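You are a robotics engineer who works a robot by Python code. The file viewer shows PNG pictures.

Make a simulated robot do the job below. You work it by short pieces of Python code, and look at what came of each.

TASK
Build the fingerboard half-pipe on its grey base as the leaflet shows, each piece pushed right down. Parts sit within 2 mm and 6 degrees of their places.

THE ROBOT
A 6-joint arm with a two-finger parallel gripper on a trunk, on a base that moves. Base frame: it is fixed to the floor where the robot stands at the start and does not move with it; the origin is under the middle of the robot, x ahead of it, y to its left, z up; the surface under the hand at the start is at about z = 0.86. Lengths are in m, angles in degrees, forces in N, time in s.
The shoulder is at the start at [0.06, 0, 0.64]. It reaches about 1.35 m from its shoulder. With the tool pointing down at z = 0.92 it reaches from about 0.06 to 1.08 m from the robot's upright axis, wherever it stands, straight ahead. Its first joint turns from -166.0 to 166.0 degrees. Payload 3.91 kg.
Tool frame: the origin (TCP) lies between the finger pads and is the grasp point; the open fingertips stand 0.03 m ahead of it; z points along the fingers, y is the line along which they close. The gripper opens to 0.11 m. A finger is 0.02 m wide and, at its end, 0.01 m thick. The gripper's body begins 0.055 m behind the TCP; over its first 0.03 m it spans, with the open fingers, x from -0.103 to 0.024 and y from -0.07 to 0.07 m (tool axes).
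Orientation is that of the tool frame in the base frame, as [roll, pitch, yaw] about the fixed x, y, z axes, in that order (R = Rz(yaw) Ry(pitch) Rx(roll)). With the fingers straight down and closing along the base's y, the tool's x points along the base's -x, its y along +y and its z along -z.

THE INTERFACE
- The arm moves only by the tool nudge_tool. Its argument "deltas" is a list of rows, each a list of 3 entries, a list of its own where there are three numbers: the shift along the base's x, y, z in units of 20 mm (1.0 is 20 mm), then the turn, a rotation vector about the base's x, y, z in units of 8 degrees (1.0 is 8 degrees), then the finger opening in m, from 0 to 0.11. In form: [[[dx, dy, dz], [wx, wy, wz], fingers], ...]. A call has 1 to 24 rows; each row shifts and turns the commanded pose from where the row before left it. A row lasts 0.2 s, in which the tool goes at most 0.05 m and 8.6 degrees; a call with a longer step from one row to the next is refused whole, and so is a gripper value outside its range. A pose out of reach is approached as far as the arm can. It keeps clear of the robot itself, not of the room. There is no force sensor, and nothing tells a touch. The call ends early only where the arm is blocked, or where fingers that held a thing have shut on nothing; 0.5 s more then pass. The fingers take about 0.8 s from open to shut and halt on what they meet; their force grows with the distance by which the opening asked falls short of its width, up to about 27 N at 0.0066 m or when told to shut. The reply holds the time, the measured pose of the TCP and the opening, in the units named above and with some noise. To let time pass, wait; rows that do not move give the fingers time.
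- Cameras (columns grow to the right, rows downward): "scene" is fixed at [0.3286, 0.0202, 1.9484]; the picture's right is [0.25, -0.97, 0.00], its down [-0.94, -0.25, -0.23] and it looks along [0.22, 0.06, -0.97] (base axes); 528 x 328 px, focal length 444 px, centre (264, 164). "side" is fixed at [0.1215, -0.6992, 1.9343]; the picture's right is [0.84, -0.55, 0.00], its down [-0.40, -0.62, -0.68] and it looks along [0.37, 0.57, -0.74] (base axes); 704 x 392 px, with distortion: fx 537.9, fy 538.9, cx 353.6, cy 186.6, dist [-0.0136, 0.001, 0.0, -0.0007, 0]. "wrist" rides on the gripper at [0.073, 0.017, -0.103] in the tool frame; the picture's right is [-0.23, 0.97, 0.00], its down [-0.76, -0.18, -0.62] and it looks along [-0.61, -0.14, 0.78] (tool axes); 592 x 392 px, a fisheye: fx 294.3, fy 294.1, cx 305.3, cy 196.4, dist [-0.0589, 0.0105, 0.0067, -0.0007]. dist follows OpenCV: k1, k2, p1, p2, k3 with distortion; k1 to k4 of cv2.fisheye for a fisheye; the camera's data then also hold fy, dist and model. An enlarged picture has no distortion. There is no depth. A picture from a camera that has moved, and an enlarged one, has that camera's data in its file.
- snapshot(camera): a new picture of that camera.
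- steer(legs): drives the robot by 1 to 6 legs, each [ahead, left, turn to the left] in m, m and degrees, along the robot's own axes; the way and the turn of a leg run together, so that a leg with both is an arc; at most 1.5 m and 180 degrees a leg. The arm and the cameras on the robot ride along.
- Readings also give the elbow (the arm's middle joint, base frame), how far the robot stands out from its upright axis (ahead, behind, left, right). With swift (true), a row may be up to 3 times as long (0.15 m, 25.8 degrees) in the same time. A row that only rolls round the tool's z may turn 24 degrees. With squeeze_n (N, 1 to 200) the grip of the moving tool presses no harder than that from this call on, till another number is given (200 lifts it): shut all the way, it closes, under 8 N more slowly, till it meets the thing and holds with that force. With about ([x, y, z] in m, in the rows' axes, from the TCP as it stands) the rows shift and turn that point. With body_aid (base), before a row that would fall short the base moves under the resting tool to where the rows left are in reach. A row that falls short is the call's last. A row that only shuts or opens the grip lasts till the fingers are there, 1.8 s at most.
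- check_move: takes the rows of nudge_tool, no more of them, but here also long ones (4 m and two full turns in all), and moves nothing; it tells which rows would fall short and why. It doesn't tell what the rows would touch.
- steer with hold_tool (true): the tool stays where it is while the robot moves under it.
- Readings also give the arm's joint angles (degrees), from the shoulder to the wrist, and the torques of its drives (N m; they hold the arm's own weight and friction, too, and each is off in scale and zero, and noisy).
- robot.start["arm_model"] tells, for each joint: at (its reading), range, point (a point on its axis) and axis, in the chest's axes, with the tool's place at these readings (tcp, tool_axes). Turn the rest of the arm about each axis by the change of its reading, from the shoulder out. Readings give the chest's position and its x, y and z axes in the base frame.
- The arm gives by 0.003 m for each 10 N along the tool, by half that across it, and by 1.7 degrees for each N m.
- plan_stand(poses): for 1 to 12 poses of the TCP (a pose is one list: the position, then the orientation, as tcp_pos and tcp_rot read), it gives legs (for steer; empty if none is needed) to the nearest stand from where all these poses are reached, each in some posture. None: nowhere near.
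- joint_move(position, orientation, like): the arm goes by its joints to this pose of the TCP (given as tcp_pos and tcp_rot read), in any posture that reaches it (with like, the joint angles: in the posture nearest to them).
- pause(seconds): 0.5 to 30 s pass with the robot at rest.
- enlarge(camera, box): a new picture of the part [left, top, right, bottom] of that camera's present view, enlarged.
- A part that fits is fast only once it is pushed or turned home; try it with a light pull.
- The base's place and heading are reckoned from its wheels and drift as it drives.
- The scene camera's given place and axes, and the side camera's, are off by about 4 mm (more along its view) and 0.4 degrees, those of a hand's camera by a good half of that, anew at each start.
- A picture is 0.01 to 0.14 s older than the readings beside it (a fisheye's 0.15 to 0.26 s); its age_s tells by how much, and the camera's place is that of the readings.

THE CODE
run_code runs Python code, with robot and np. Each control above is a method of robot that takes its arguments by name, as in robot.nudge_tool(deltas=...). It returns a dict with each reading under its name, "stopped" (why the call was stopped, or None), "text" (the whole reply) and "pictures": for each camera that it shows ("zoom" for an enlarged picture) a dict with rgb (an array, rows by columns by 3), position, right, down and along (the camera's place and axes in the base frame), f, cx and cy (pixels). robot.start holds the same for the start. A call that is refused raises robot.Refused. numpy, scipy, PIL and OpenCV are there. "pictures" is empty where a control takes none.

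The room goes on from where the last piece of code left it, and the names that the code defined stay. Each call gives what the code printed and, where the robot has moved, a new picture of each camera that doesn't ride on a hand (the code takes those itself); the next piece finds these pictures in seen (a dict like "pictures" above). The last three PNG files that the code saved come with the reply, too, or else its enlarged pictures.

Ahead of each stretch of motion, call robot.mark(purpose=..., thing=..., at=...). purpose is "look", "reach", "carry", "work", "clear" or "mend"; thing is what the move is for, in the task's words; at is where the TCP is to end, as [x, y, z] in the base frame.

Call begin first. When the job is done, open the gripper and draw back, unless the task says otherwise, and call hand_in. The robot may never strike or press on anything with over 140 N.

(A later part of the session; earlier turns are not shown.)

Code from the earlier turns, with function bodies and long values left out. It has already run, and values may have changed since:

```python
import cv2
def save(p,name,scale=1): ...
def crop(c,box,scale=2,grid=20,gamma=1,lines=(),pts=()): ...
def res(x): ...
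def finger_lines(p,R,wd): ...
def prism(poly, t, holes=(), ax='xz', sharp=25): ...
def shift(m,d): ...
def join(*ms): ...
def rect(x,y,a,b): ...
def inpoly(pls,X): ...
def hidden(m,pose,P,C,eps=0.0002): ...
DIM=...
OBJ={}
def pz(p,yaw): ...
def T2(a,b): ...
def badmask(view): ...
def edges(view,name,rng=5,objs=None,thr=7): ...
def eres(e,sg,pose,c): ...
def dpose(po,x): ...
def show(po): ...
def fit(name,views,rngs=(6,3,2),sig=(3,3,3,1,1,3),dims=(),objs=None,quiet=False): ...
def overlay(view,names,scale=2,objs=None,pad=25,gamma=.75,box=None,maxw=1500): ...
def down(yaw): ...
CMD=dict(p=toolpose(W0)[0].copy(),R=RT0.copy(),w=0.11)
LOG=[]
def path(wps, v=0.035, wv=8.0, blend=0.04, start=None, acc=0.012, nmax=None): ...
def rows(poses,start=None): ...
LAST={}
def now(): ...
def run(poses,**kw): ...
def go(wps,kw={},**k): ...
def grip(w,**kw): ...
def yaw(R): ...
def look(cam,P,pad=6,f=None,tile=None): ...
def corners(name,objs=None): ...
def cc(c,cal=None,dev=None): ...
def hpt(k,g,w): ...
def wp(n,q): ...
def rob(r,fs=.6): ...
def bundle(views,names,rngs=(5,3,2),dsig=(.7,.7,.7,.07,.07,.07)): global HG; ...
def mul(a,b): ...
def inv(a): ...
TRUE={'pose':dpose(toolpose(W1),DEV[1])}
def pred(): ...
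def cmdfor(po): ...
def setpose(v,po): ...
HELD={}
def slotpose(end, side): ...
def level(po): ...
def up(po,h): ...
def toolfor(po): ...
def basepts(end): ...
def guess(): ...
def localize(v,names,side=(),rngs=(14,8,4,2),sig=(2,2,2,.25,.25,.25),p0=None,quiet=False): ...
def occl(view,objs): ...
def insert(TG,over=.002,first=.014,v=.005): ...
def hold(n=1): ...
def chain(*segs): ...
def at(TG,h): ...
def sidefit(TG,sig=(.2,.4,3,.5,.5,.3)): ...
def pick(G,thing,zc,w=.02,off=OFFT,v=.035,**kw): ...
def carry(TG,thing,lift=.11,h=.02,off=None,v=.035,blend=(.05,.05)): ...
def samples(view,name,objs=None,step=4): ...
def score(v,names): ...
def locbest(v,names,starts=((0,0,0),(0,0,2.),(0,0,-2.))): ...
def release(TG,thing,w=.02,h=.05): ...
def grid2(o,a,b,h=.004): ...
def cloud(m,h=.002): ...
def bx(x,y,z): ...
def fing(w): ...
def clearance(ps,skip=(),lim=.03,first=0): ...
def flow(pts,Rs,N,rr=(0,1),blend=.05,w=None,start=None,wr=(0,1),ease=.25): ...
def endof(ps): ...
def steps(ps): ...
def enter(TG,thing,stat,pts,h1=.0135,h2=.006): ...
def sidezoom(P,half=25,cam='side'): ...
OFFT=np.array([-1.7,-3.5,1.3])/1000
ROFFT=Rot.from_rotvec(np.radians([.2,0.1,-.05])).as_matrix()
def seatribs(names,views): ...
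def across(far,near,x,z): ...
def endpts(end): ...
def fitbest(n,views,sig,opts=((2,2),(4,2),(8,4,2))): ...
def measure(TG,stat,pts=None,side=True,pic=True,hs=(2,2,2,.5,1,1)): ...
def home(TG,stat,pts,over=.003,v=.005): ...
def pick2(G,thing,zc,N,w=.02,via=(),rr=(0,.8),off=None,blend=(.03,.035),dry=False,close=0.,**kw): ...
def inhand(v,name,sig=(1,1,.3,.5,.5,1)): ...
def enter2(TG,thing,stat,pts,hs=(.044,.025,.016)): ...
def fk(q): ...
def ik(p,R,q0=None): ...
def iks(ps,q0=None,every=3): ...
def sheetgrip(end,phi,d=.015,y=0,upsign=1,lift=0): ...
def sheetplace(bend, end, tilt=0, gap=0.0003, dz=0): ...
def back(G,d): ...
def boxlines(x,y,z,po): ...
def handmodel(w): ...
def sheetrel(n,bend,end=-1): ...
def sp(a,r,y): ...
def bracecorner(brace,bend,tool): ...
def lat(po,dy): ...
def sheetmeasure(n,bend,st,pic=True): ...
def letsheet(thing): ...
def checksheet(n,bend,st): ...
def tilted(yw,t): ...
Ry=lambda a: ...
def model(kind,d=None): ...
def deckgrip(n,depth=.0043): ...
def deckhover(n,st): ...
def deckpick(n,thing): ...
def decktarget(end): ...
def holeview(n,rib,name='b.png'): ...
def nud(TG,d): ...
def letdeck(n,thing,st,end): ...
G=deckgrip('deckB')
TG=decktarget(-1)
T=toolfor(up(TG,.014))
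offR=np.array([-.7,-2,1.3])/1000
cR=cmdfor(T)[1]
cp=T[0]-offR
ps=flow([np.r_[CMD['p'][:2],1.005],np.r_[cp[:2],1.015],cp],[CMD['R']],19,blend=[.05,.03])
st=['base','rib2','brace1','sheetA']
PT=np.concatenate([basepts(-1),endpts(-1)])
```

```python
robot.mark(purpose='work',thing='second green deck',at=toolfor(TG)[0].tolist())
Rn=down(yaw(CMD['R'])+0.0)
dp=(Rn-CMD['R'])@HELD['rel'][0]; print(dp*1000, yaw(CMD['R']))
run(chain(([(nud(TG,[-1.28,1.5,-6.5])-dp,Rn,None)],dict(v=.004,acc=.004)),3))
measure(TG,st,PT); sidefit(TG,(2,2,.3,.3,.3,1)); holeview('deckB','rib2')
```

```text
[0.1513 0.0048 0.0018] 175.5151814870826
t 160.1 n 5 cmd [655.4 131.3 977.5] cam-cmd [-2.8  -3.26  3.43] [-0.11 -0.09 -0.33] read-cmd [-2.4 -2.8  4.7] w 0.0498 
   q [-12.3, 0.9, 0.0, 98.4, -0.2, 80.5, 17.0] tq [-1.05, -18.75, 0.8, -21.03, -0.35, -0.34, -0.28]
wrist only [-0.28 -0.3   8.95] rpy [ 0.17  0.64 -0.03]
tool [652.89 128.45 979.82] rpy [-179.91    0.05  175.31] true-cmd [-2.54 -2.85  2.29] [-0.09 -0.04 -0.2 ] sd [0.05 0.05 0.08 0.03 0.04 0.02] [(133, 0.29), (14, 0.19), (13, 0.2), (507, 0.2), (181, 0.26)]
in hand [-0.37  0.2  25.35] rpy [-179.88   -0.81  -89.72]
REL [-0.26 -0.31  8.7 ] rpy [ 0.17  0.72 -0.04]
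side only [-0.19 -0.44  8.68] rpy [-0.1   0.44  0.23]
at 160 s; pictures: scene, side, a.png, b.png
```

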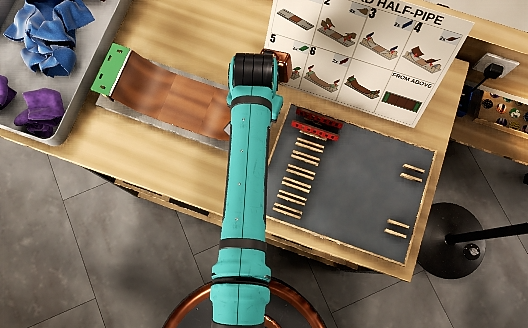

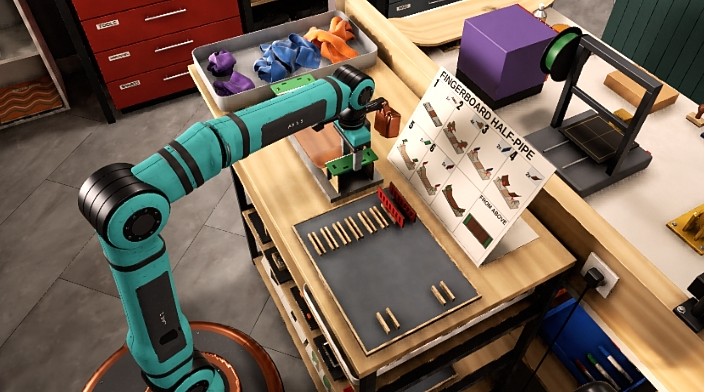

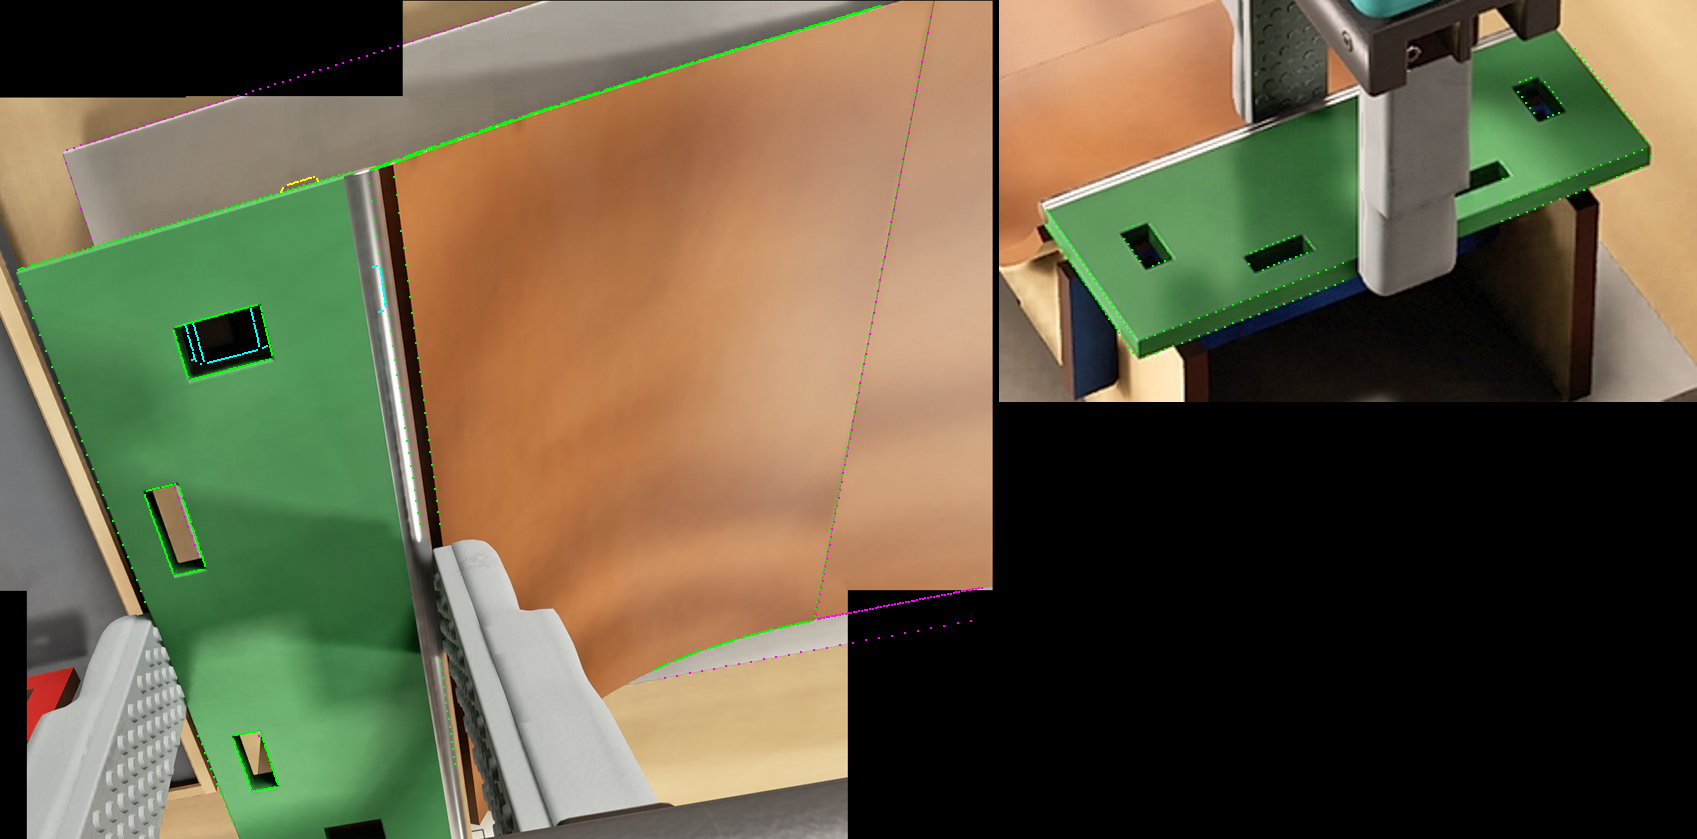

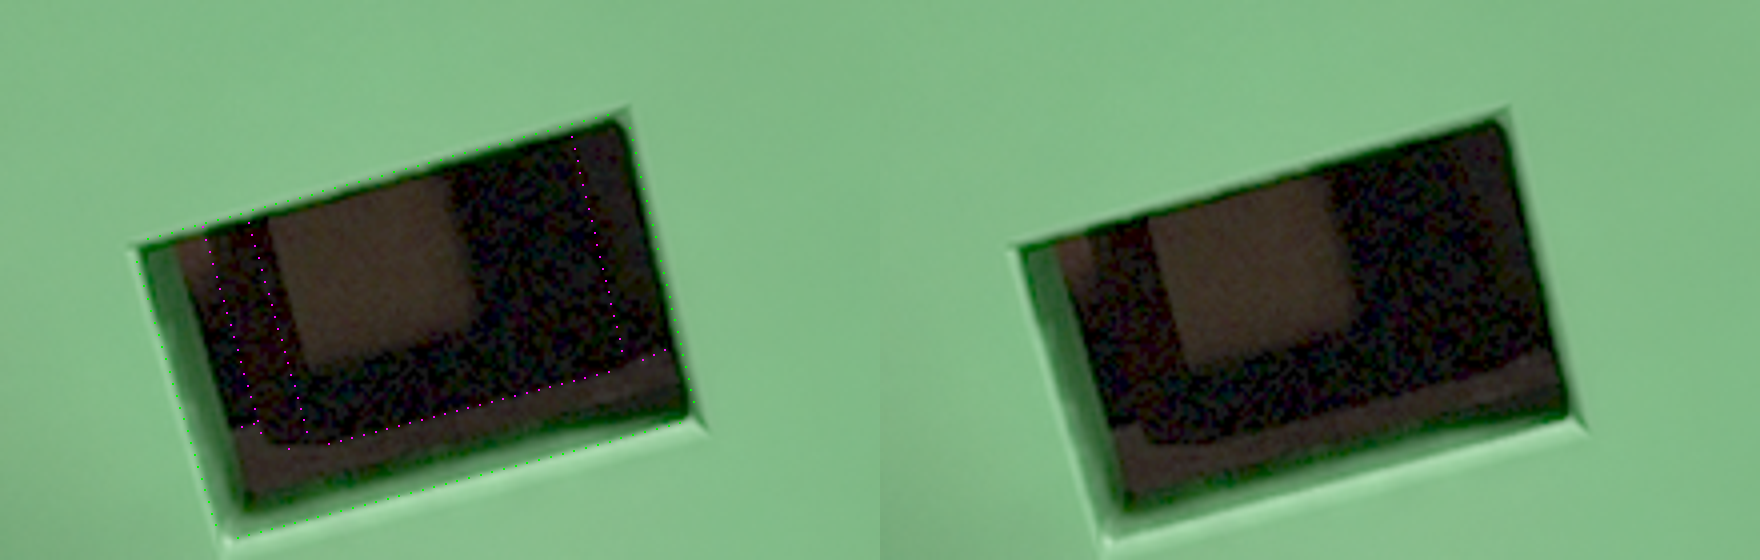

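```python
run(chain(([(nud(TG,[0,.35,-5.7]),None,None)],dict(v=.003,acc=.003)),2))
measure(TG,st,PT); sidefit(TG); holeview('deckB','rib2')
```

```text
t 161.0 n 4 cmd [655.8 131.3 971.8] cam-cmd [-2.28 -2.44  2.43] [-0.15 -0.08 -0.12] read-cmd [-2.2 -3.6  2.9] w 0.0498 
   q [-12.2, 1.0, 0.0, 99.0, -0.2, 79.8, 16.9] tq [-1.03, -18.67, 0.14, -20.41, -0.38, -0.5, -0.19]
wrist only [0.33 0.07 2.71] rpy [-0.12  0.74 -0.05]
tool [653.17 127.74 973.66] rpy [-179.96   -0.04  175.33] true-cmd [-2.6  -3.53  1.83] [-0.04  0.05 -0.18] sd [0.04 0.07 0.09 0.03 0.03 0.02] [(130, 0.19), (60, 1.19), (13, 0.48), (504, 0.29), (180, 0.33)]
in hand [-0.38  0.17 25.38] rpy [179.99  -0.85 -89.69]
REL [ 0.43 -0.    2.52] rpy [-0.05  0.81 -0.06]
side only [ 0.2  -0.09  2.03] rpy [-0.2   0.11  0.18]
at 161 s; pictures: scene, side, a.png, b.png
```

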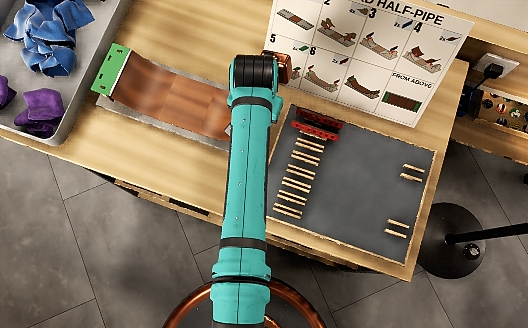

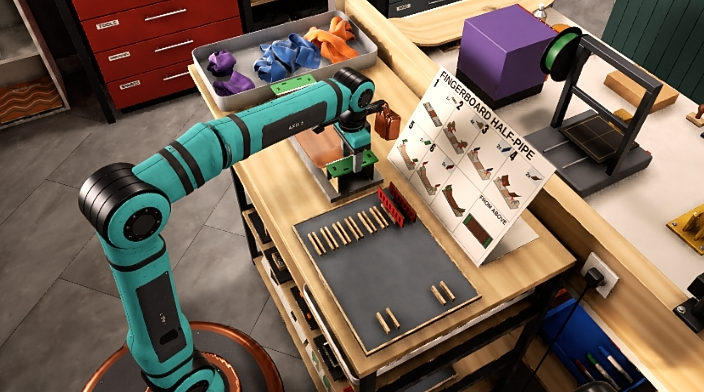

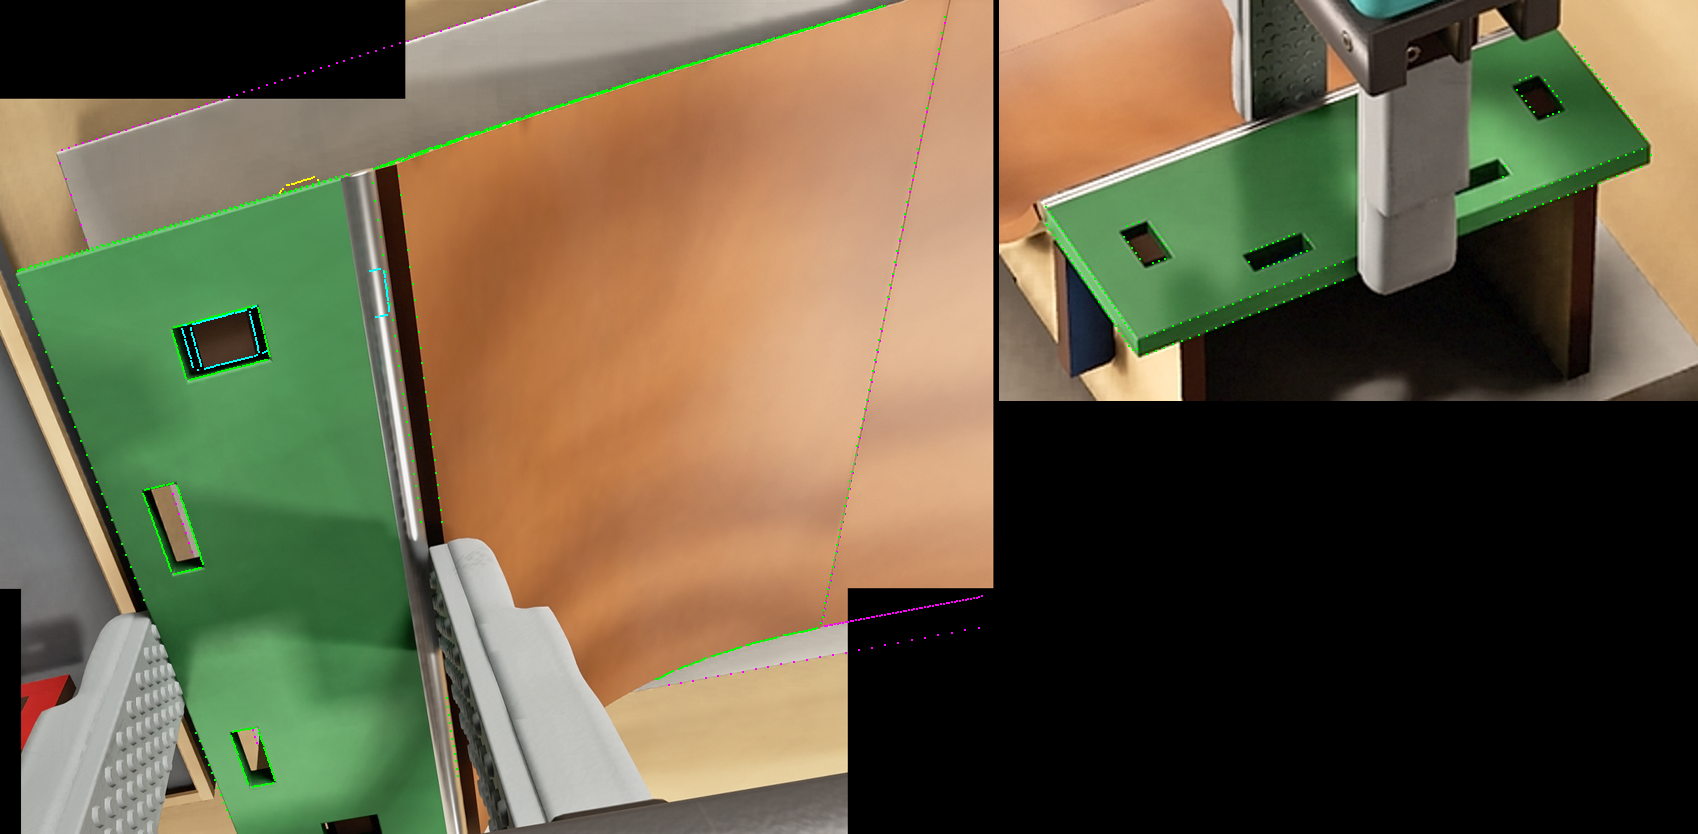

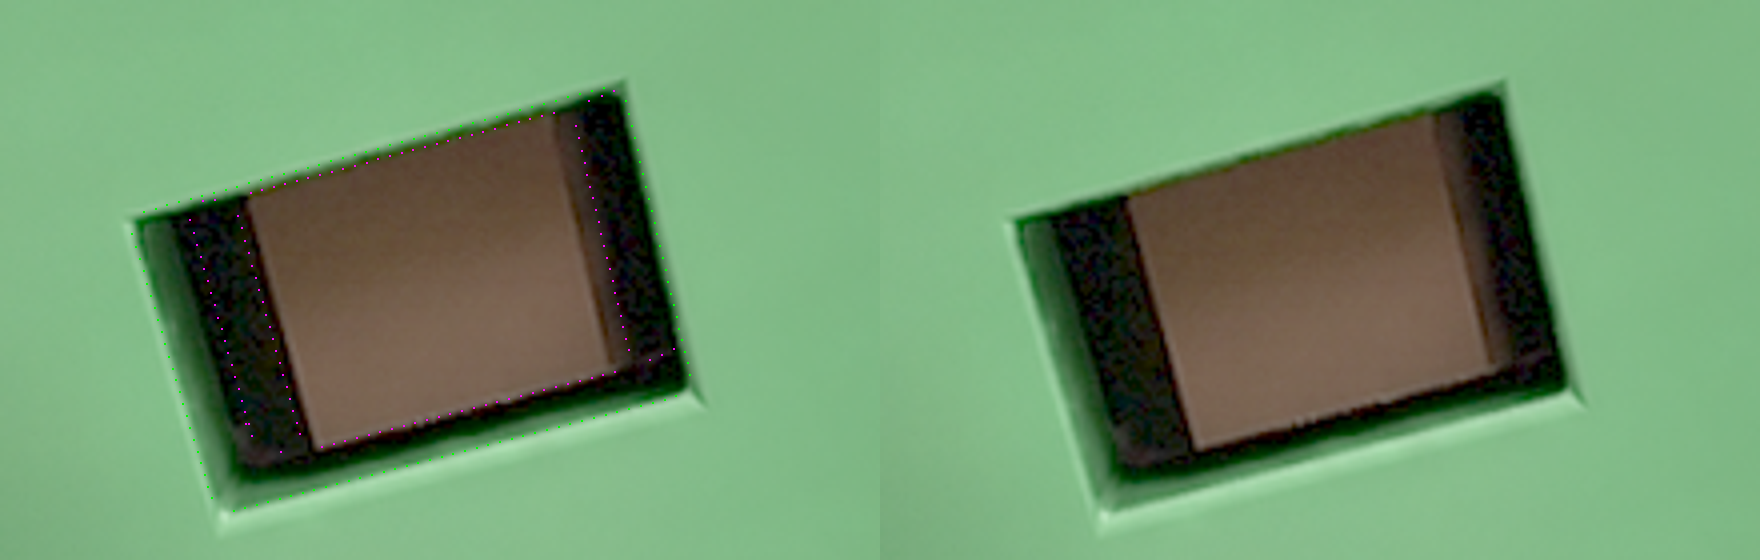

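```python
run(chain(([(nud(TG,[0,0,-3.8]),None,None)],dict(v=.003,acc=.003)),2))
measure(TG,st,PT); sidefit(TG); holeview('deckB','rib2')
```

```text
t 161.9 n 4 cmd [655.8 131.3 968. ] cam-cmd [-2.78 -3.77  3.86] [ 0.1  -0.18 -0.33] read-cmd [-3.7 -4.4  5.2] w 0.0498 
   q [-12.1, 0.9, 0.0, 99.3, 0.1, 79.5, 16.8] tq [0.0, -16.57, 1.12, -17.35, -1.19, -0.11, -0.36]
wrist only [ 0.94 -0.34  0.06] rpy [-0.29  1.27 -0.13]
tool [652.79 127.31 971.76] rpy [179.74  -0.11 175.27] true-cmd [-2.98 -3.96  3.73] [ 0.26  0.09 -0.24] sd [0.04 0.06 0.09 0.03 0.04 0.02] [(137, 0.3), (69, 1.45), (11, 1.78), (520, 0.25), (181, 0.6)]
in hand [-0.38  0.19 25.35] rpy [179.87  -0.79 -89.7 ]
REL [ 0.74 -0.38  0.64] rpy [-0.24  1.04 -0.11]
side only [ 0.31 -0.56  0.16] rpy [-0.33  0.35  0.15]
at 162 s; pictures: scene, side, a.png, b.png
```

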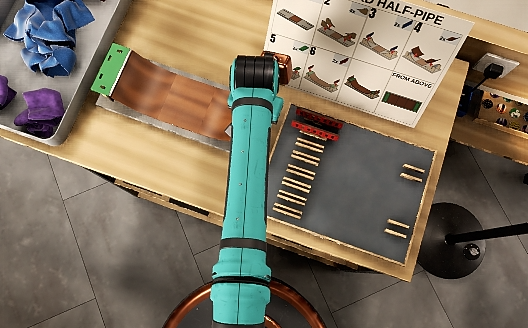

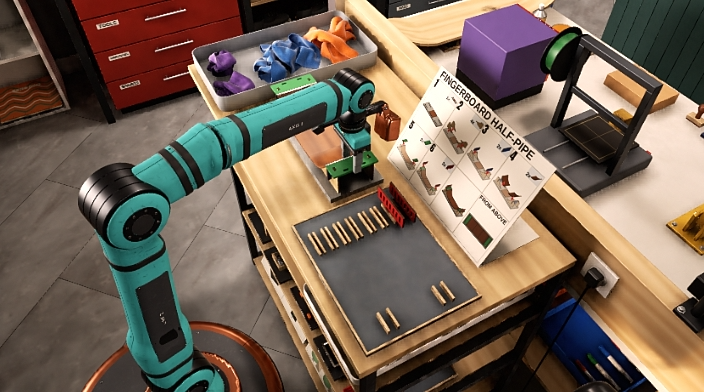

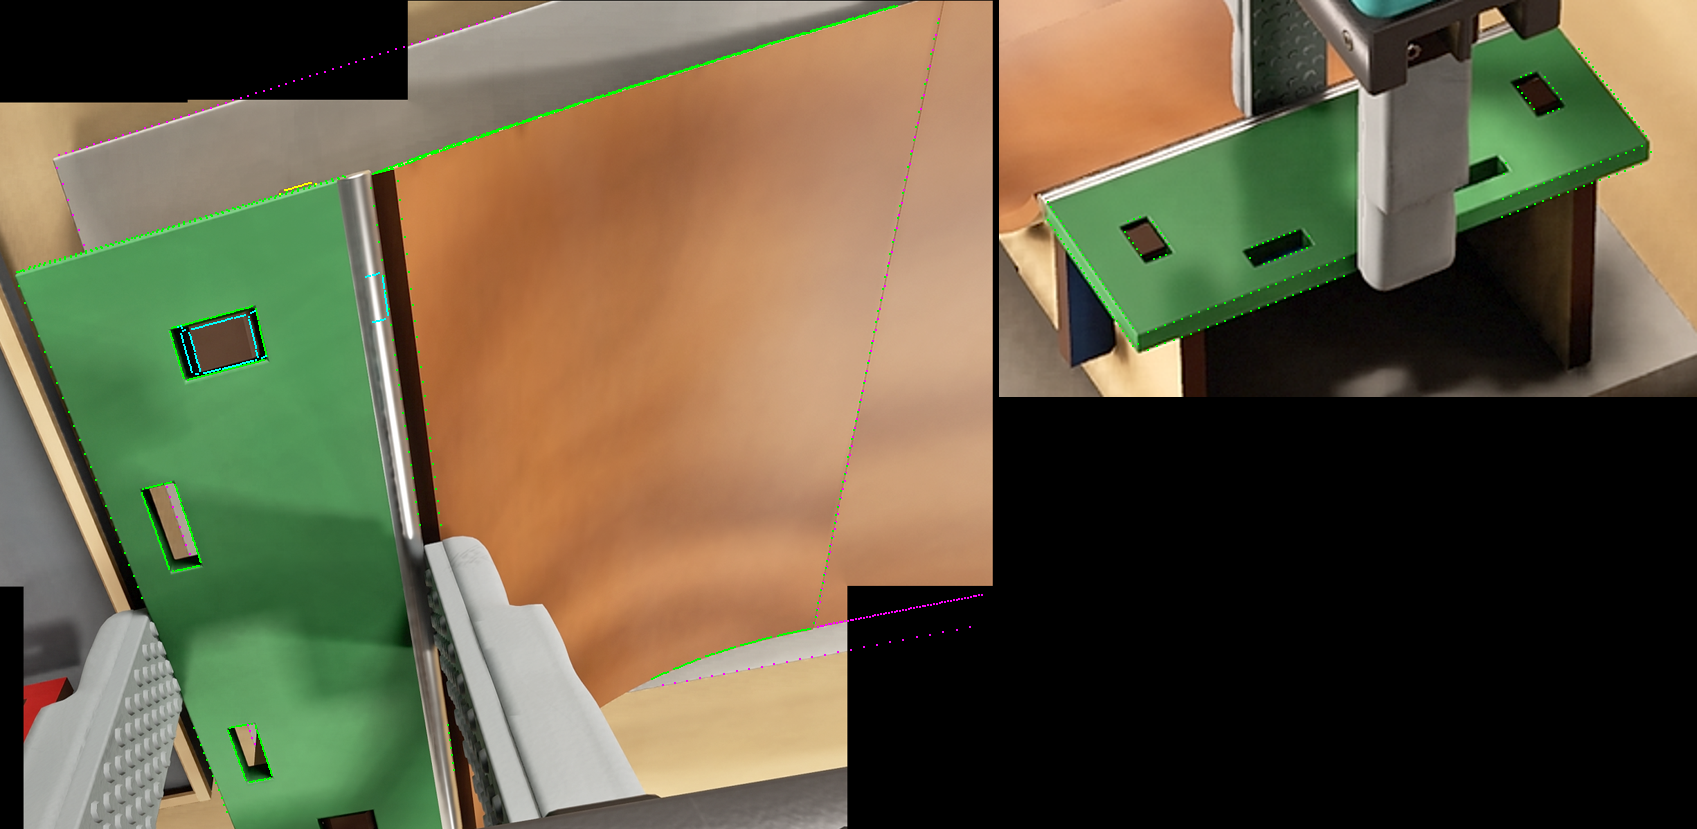

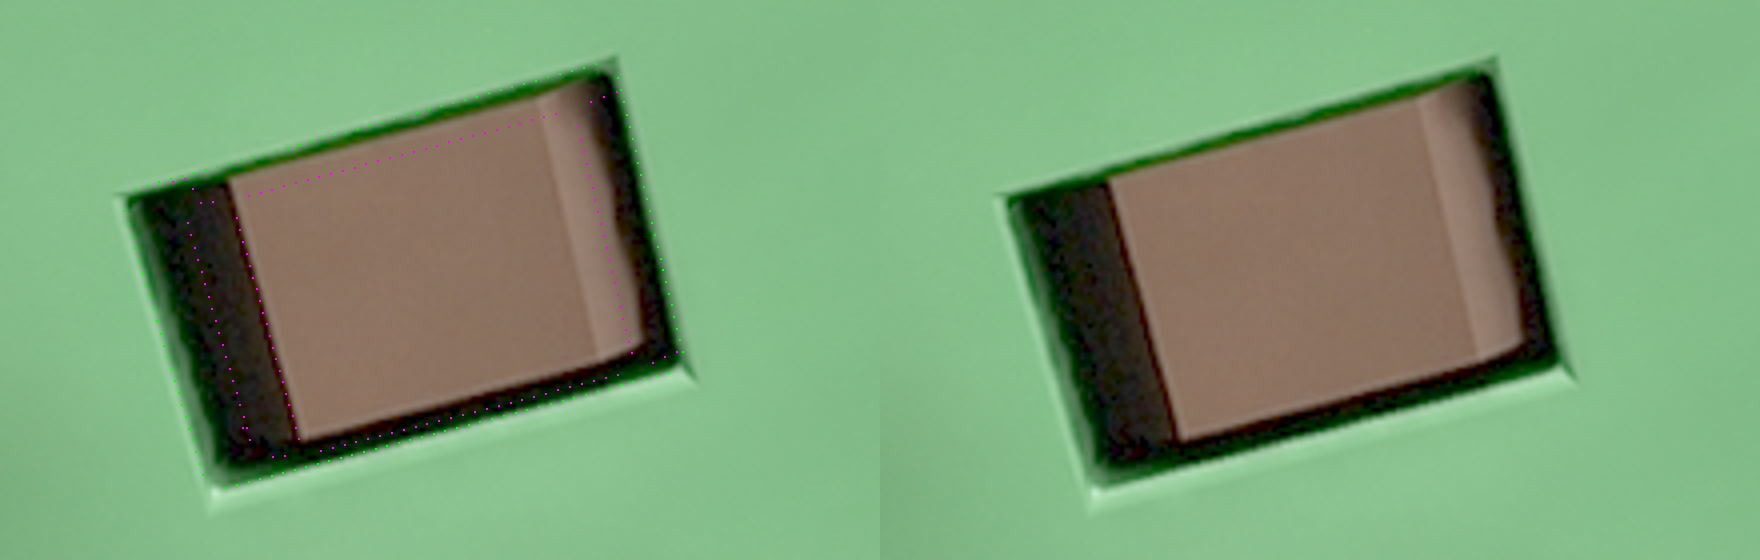

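```python
letdeck('deckB','second green deck',['base','sheetA'],-1)
print(show(OBJ['deckB'][1]))
save(overlay(LAST['W'],['deckB','base','sheetA'],maxw=1000),'b.png')
print(OFFT,ROFFT)
```

```text
t 163.6 n 6 cmd [655.8 131.3 993. ] cam-cmd [-2.48 -5.16  1.57] [-0.01  0.   -0.25] read-cmd [-2.4 -3.9  3.4] w 0.0659 
   q [-12.1, 0.8, 0.0, 96.9, 0.1, 82.0, 16.8] tq [-1.71, -18.54, 0.65, -20.81, -0.39, -0.3, -0.17]
tool [653.72 127.25 994.46] rpy [179.83  -0.2  175.29] true-cmd [-2.05 -4.02  1.43] [ 0.18  0.18 -0.22] sd [0.08 0.08 0.18 0.05 0.05 0.03] [(178, 0.16), (519, 0.27)]
deckB [653.74 127.8  945.83] rpy [ -0.31  -0.5  -94.95] d [ 0.16 -0.49  0.07 -0.47  0.35 -0.03] sd [0.01 0.02 0.06 0.2  0.05 0.02] [(426, 0.37), (190, 0.26)]
REL [0.48 0.2  0.07] rpy [-0.31 -0.5  -0.03]
[653.74 127.8  945.83] rpy [ -0.31  -0.5  -94.95]
[-0.0017 -0.0035  0.0013] [[ 1.      0.0009  0.0017]
 [-0.0009  1.     -0.0035]
 [-0.0017  0.0035  1.    ]]
at 164 s; pictures: scene, side, a.png, b.png
```

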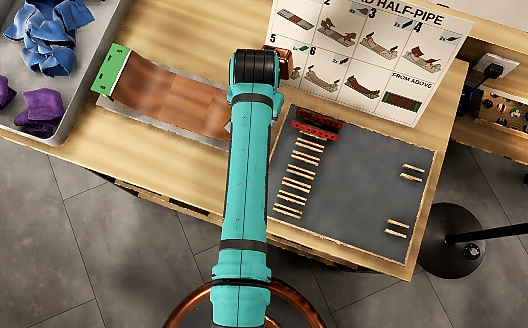

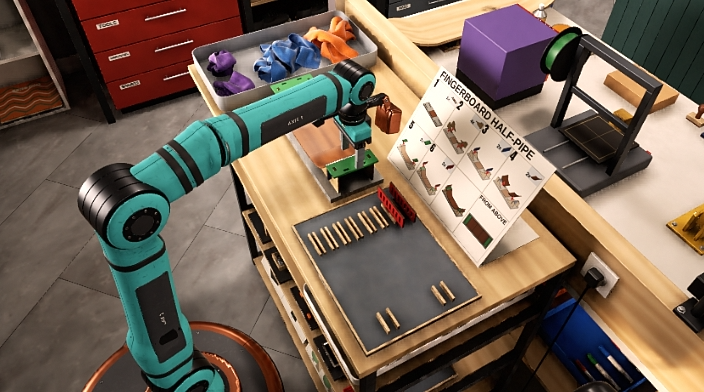

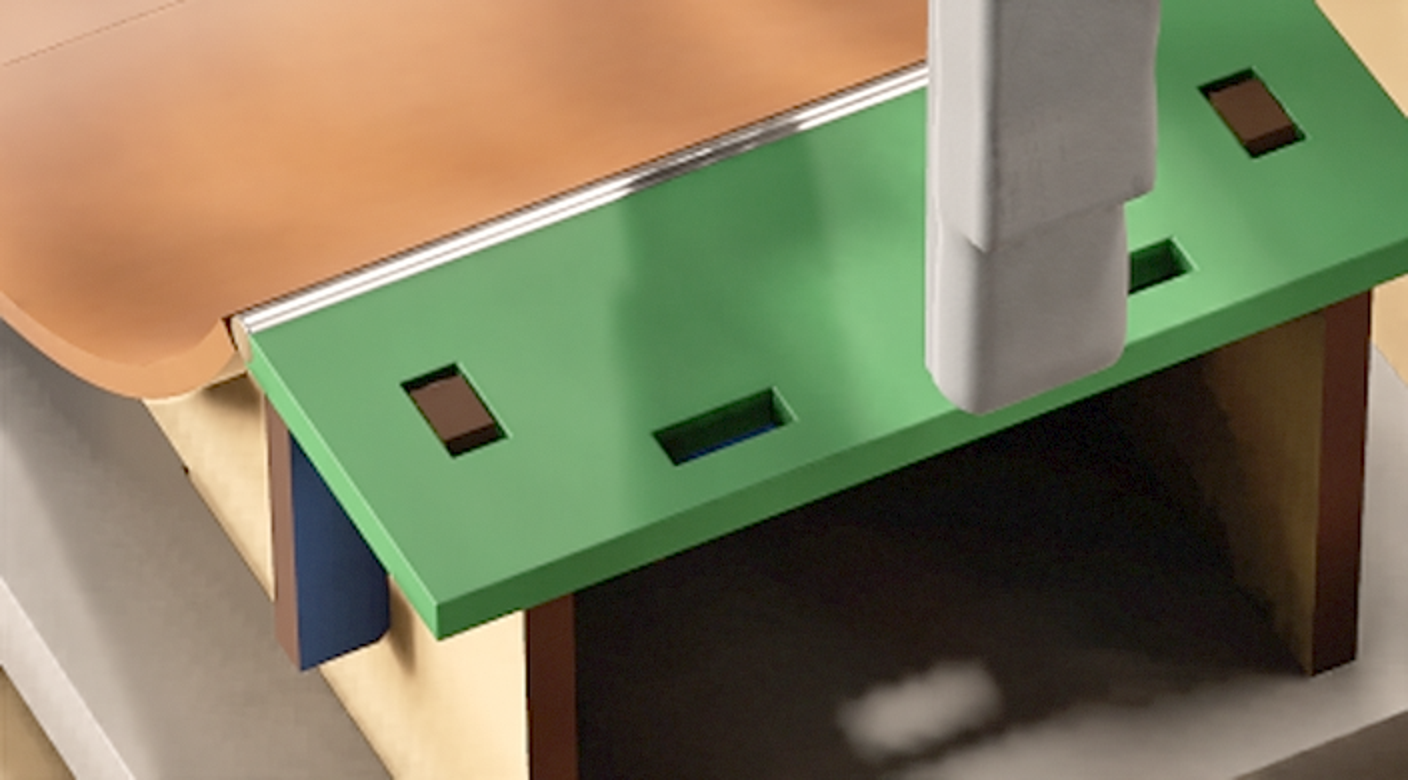

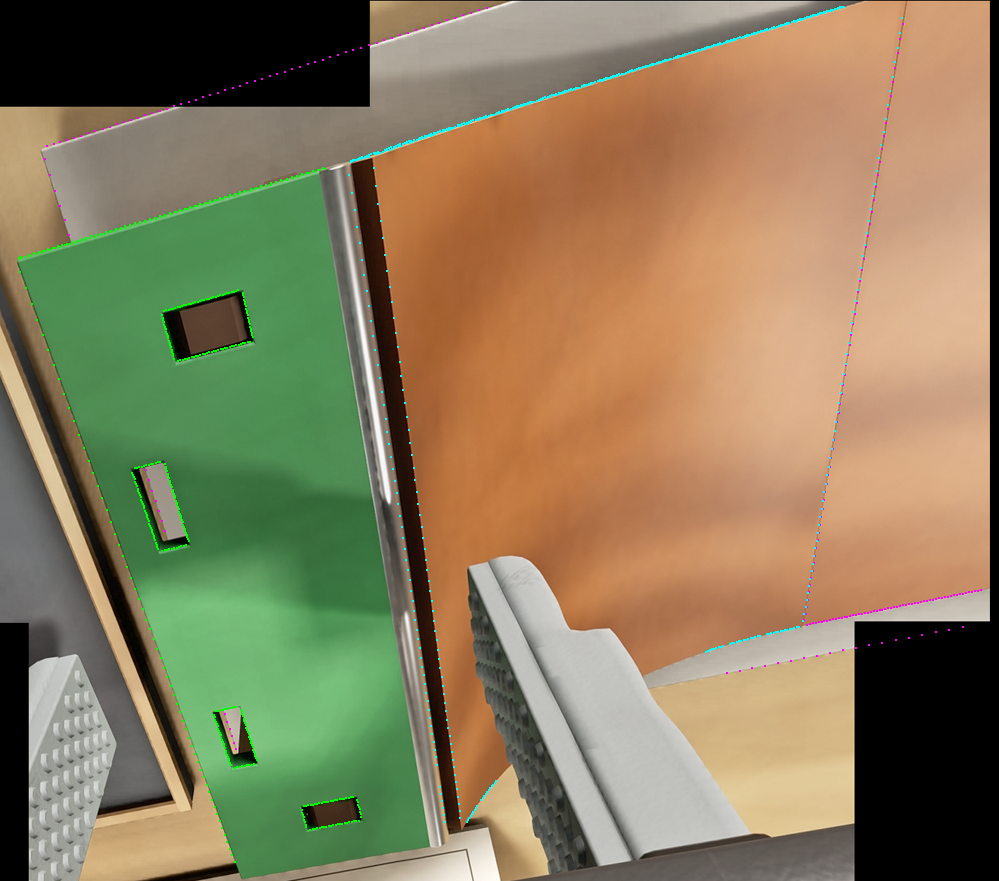

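```python
pts=np.concatenate([corners('rail1'),corners('rail2')])
S=look('scene',pts,pad=8); D=look('side',pts,pad=8)
old={n:OBJ[n][1] for n in('rail1','rail2')}
for n in('rail1','rail2'): fit(n,[S,D],rngs=(4,2),sig=(1,1,1,1,1,1))
a=overlay(S,['rail1','rail2'],2,pad=30); b=overlay(D,['rail1','rail2'],2,pad=30); h=max(len(a),len(b)); save(np.hstack([np.pad(q,((0,h-len(q)),(0,0),(0,0))) for q in(a,b)]),'a.png')
save(crop(sidezoom(OBJ['rail1'][1][0]+[.015,0,.02],45),[0,0,704,390],2,0,.6),'b.png')
z=robot.enlarge(camera='scene',box=[255,35,435,135])['pictures']['zoom']['rgb']
save(cv2.resize(z,None,fx=2.5,fy=2.5,interpolation=cv2.INTER_CUBIC),'c.png')
```

```text
rail1 [678.74 -14.74 872.62] rpy [ -0.04   0.02 -94.59] d [ 0.03 -0.    0.06 -0.04 -0.07 -0.01] sd [0.07 0.08 0.15 0.15 0.11 0.06] [(261, 0.09), (288, 0.06)]
rail2 [712.66 -17.47 872.48] rpy [ -0.08  -0.04 -94.61] d [-0.06 -0.03  0.08 -0.1   0.04 -0.03] sd [0.08 0.08 0.16 0.15 0.13 0.06] [(226, 0.09), (307, 0.09)]
at 164 s; pictures: a.png, b.png, c.png
```

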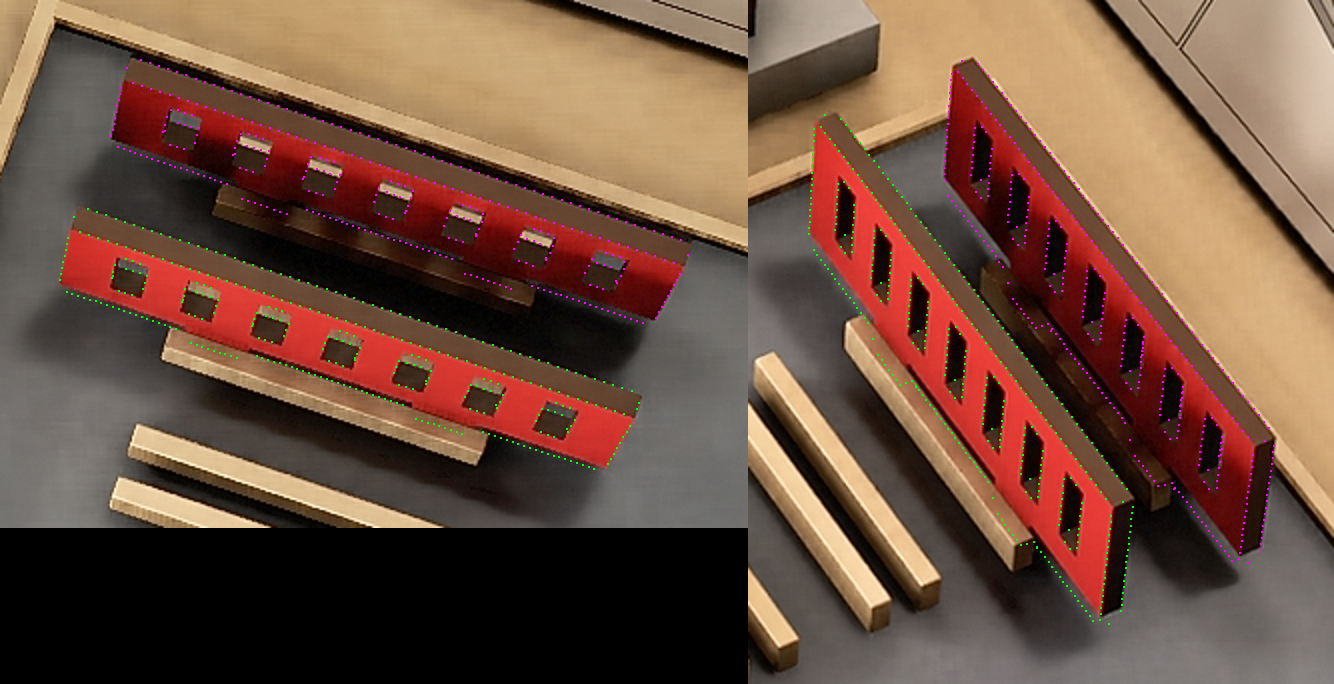

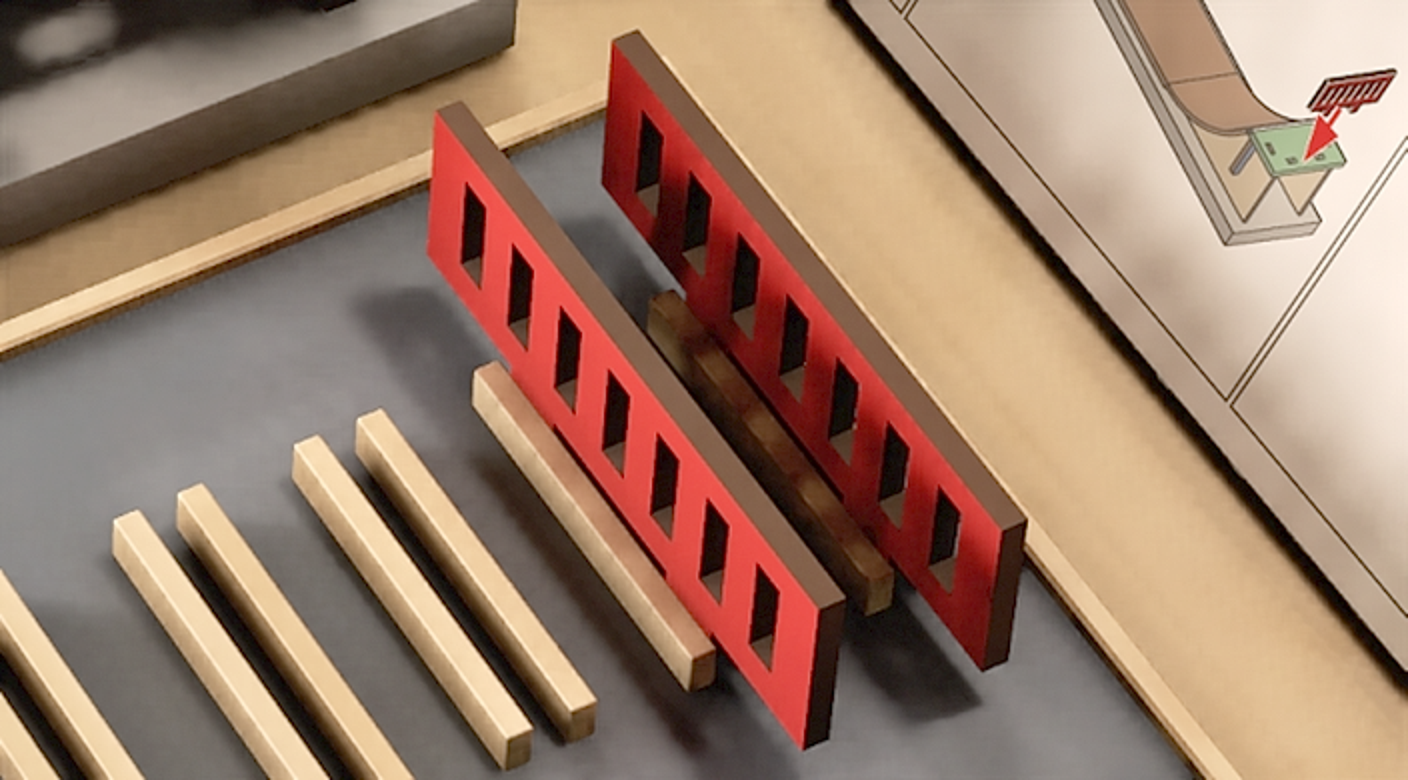

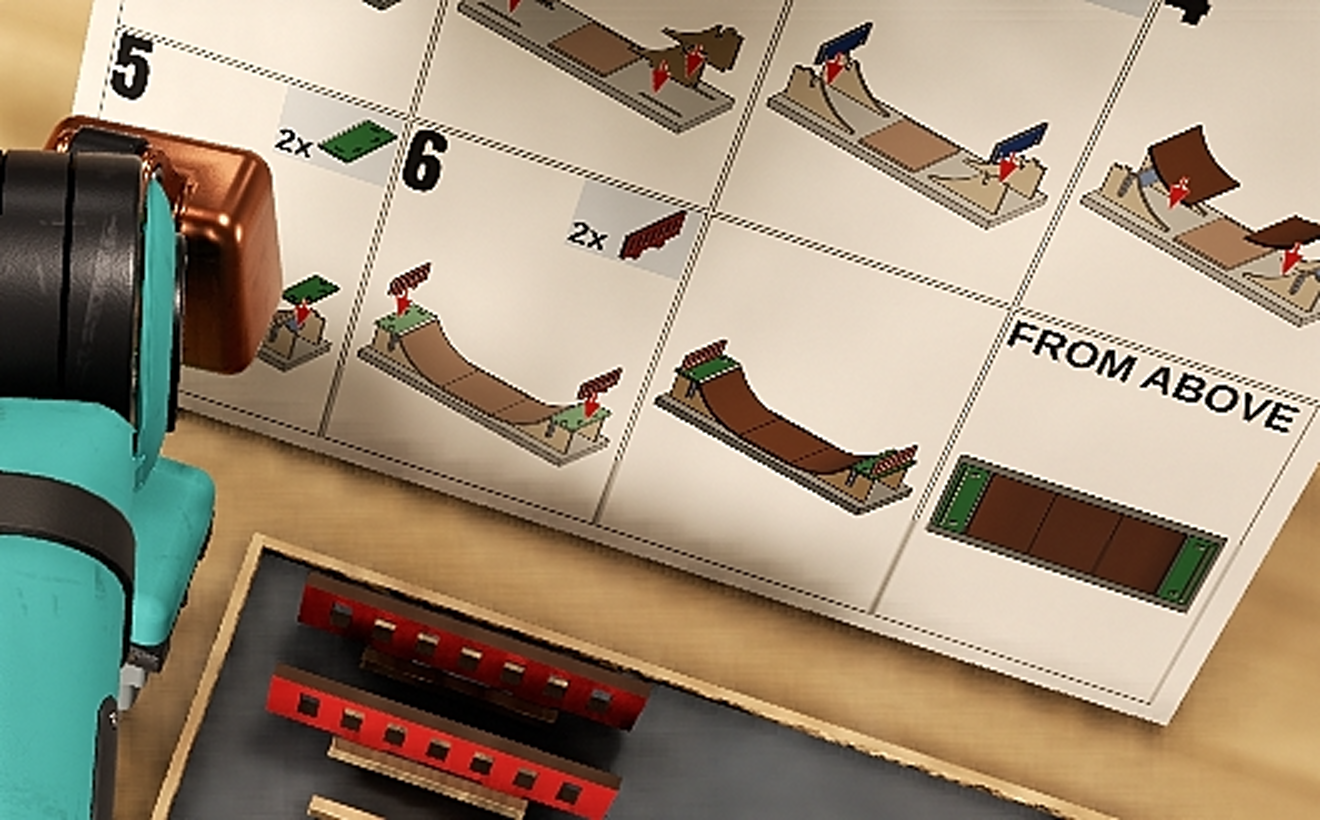

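```python
d=DIM['rail']; d.update(H=38.,w0=9.9,w1=30.9,td=8.)
for n in('rail1','rail2'):
    OBJ[n][1]=up(OBJ[n][1],.002); fit(n,[S,D],rngs=(3,2),sig=(1,1,1,1,1,1))
a=overlay(S,['rail1','rail2'],2,pad=30); b=overlay(D,['rail1','rail2'],3,pad=30); h=max(len(a),len(b)); save(np.hstack([np.pad(q,((0,h-len(q)),(0,0),(0,0))) for q in(a,b)]),'a.png')
def railgrip(n):
    p,R=OBJ[n][1]; return (p+[0,0,DIM['rail']['H']/1000+.008],down(yaw(R)))
G=railgrip('rail1'); print(show(G))
pick2(G,'first red rail',1.0,14,dry=True)
```

```text
rail1 [679.03 -14.73 875.02] rpy [  0.65   0.07 -94.57] d [ 0.29  0.02  0.4  -0.   -0.69  0.01] sd [0.07 0.09 0.17 0.18 0.1  0.06] [(259, 0.12), (307, 0.13)]
rail2 [712.6  -17.46 874.37] rpy [ -0.24  -0.04 -94.61] d [-0.05  0.01 -0.1   0.01  0.16  0.  ] sd [0.08 0.08 0.15 0.15 0.12 0.06] [(262, 0.08), (316, 0.09)]
[679.03 -14.73 921.02] rpy [-180.      0.    -94.57]
max step 19 mm 8.0 deg
   ('fingers', 'brace1') [(0, 29)]
   ('fingers', 'deckB') [(0, 22), (1, 24), (2, 25), (3, 25), (4, 27)]
   ('fingers', 'sheetA') [(0, 26), (1, 29)]
   ('fingers', 'rail1') [(9, 28), (10, 11), (11, 7), (12, 7), (13, 7)]
   ('fingers', 'rail2') [(10, 15), (11, 11), (12, 7), (13, 6)]
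   ('box', 'deckB') [(12, 28), (13, 23)]
   ('fingers', 'tray') [(12, 29), (13, 24)]
   ('fingers', 'holders') [(12, 20), (13, 15)]
   ('box', 'rib1') [(13, 27)]
at 164 s; pictures: a.png
```

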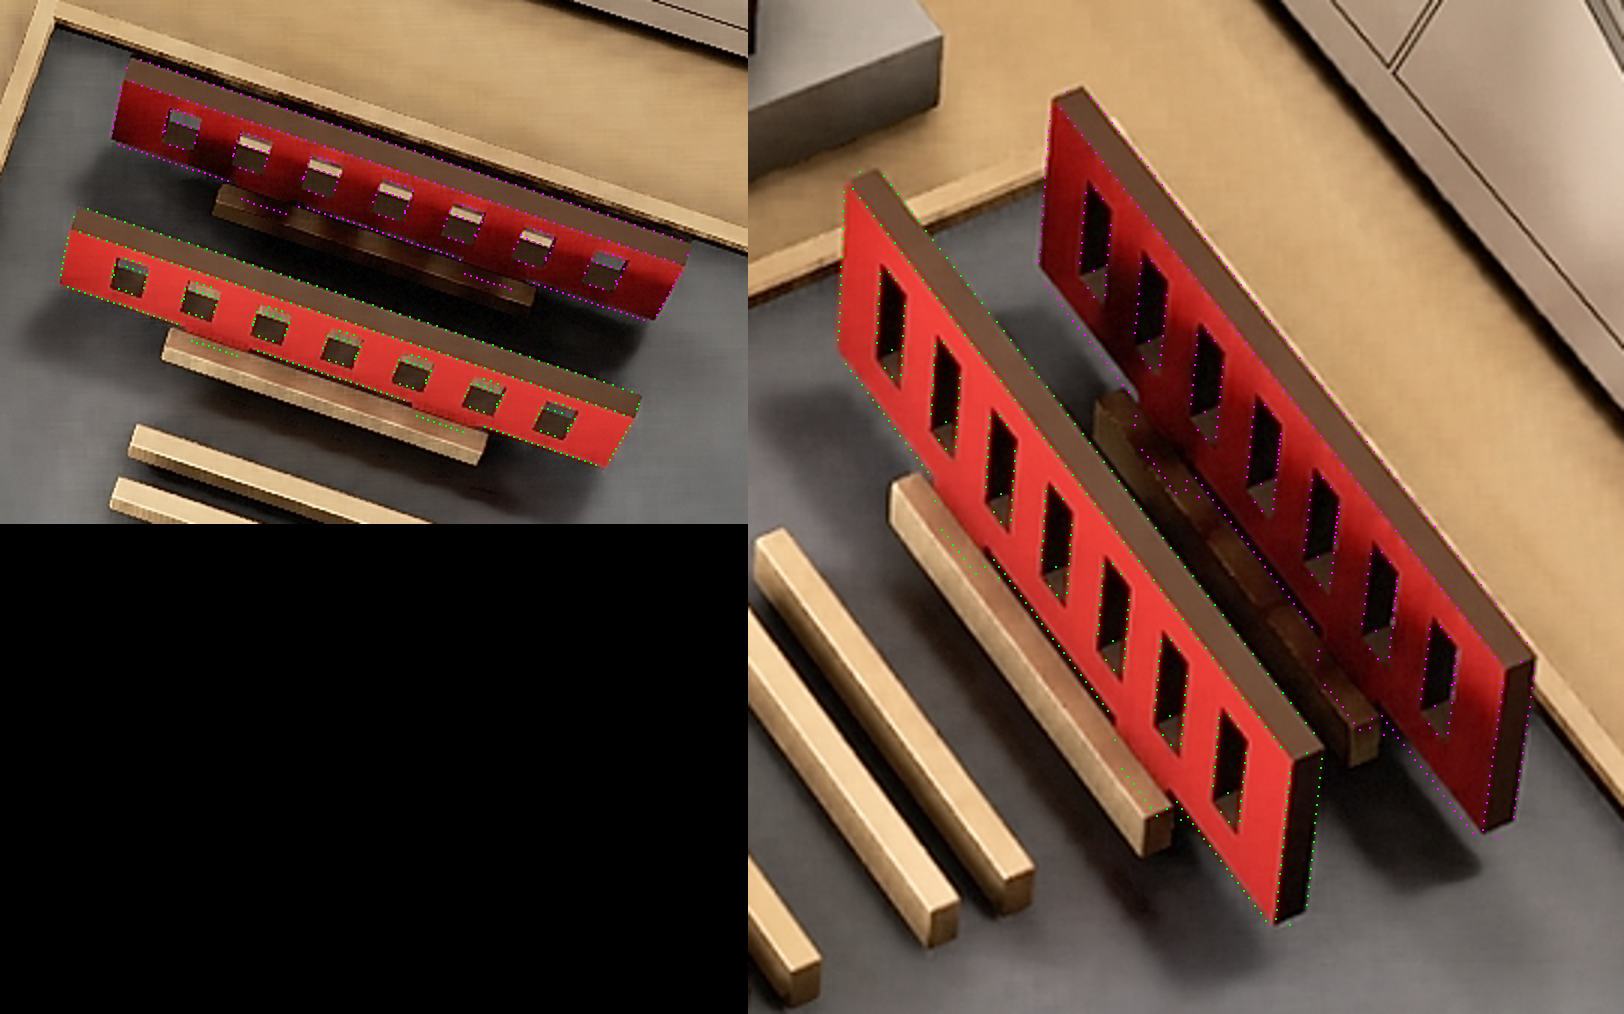

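```python
d.update(H=36.5,w0=8.4,w1=29.4,td=9.5)
for n in('rail1','rail2'):
    OBJ[n][1]=up(old[n],.0035); fit(n,[S,D],rngs=(3,2),sig=(1,1,1,.3,.3,1),dims=('H','w0','w1'))
    if n=='rail1': keep=dict(d)
d.update(keep)
for n in('rail1','rail2'): fit(n,[S,D],rngs=(3,2),sig=(1,1,1,.3,.3,1))
save(overlay(D,['rail1','rail2'],3,pad=30),'a.png')
G=railgrip('rail2'); print(show(G))
pick2(G,'first red rail',1.005,15,w=.018,dry=True)
print([ (np.round(l['cmd']['p']*1000),round(yaw(l['cmd']['R'])),np.round((l['pose'][0]-l['cmd']['p'])*1000,1)) for l in LOG if l['cmd']['p'][1]<.05 and l['cmd']['p'][2]<.96])
```

```text
rail1 [678.68 -14.74 876.33] rpy [ -0.21   0.02 -94.58] d [-0.04 -0.    0.27 -0.02  0.1  -0.01] sd [0.08 0.07 0.22 0.13 0.19 0.05] [(269, 0.07), (323, 0.06)]
{'H': np.float64(36.21), 'w0': np.float64(8.16), 'w1': np.float64(28.96)}
rail2 [712.6  -17.46 876.4 ] rpy [ -0.25  -0.02 -94.6 ] d [-0.11 -0.02  0.5  -0.07  0.2  -0.02] sd [0.09 0.07 0.21 0.13 0.2  0.06] [(264, 0.07), (320, 0.08)]
{'H': np.float64(35.99), 'w0': np.float64(7.97), 'w1': np.float64(28.83)}
rail1 [678.67 -14.74 876.33] rpy [ -0.22   0.01 -94.58] d [-0.   -0.    0.   -0.01  0.01 -0.  ] sd [0.06 0.07 0.14 0.13 0.08 0.05] [(269, 0.07), (323, 0.06)]
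rail2 [712.63 -17.47 876.26] rpy [ -0.15  -0.05 -94.61] d [ 0.03 -0.01 -0.14 -0.03 -0.1  -0.01] sd [0.07 0.07 0.14 0.13 0.09 0.06] [(264, 0.07), (316, 0.09)]
[712.63 -17.47 920.47] rpy [-180.      0.    -94.61]
max step 19 mm 7.5 deg
   ('fingers', 'deckB') [(0, 23), (1, 28)]
   ('fingers', 'sheetA') [(0, 27)]
   ('fingers', 'rail1') [(10, 29), (11, 14), (12, 12), (13, 7), (14, 7)]
   ('fingers', 'rail2') [(10, 28), (11, 10), (12, 6), (13, 6), (14, 6)]
   ('fingers', 'holders') [(12, 29), (13, 19), (14, 14)]
   ('box', 'deckB') [(13, 27), (14, 22)]
   ('fingers', 'tray') [(13, 29), (14, 24)]
   ('box', 'rib1') [(14, 26)]
[(array([472.,  -9., 937.]), -95, array([ 0.6, -1.7,  1.4])), (array([505., -12., 936.]), -95, array([-1.4, -3.1,  1.9])), (array([539., -13., 935.]), -94, array([-1. , -3.1,  1.9])), (array([574., -16., 935.]), 86, array([-2.4, -3.3,  0.5])), (array([613.,  -6., 912.]), -95, array([-1.5, -3.6,  0.8])), (array([647.,  -8., 912.]), -95, array([-0.9, -1.2,  3.5])), (array([ 397., -127.,  918.]), 85, array([-1.9, -0.4,  1.8])), (array([ 425., -132.,  900.]), 85, array([-0.3, -2.3,  2.6])), (array([632., -57., 920.]), -5, array([-0.5, -3.3,  1.8])), (array([629., -82., 902.]), -5, array([-1.8, -3.6,  3.3])), (array([ 493., -261.,  929.]), 177, array([-0.8, -2.3,  1.6])), (array([ 492., -261.,  910.]), 176, array([-1. , -1.4,  3.4])), (array([ 641., -270.,  928.]), 175, array([-0.6, -4.1,  1.9])), (array([ 642., -269.,  911.]), 176, array([-2. , -2.1,  2.6]))]
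at 164 s; pictures: a.png
```

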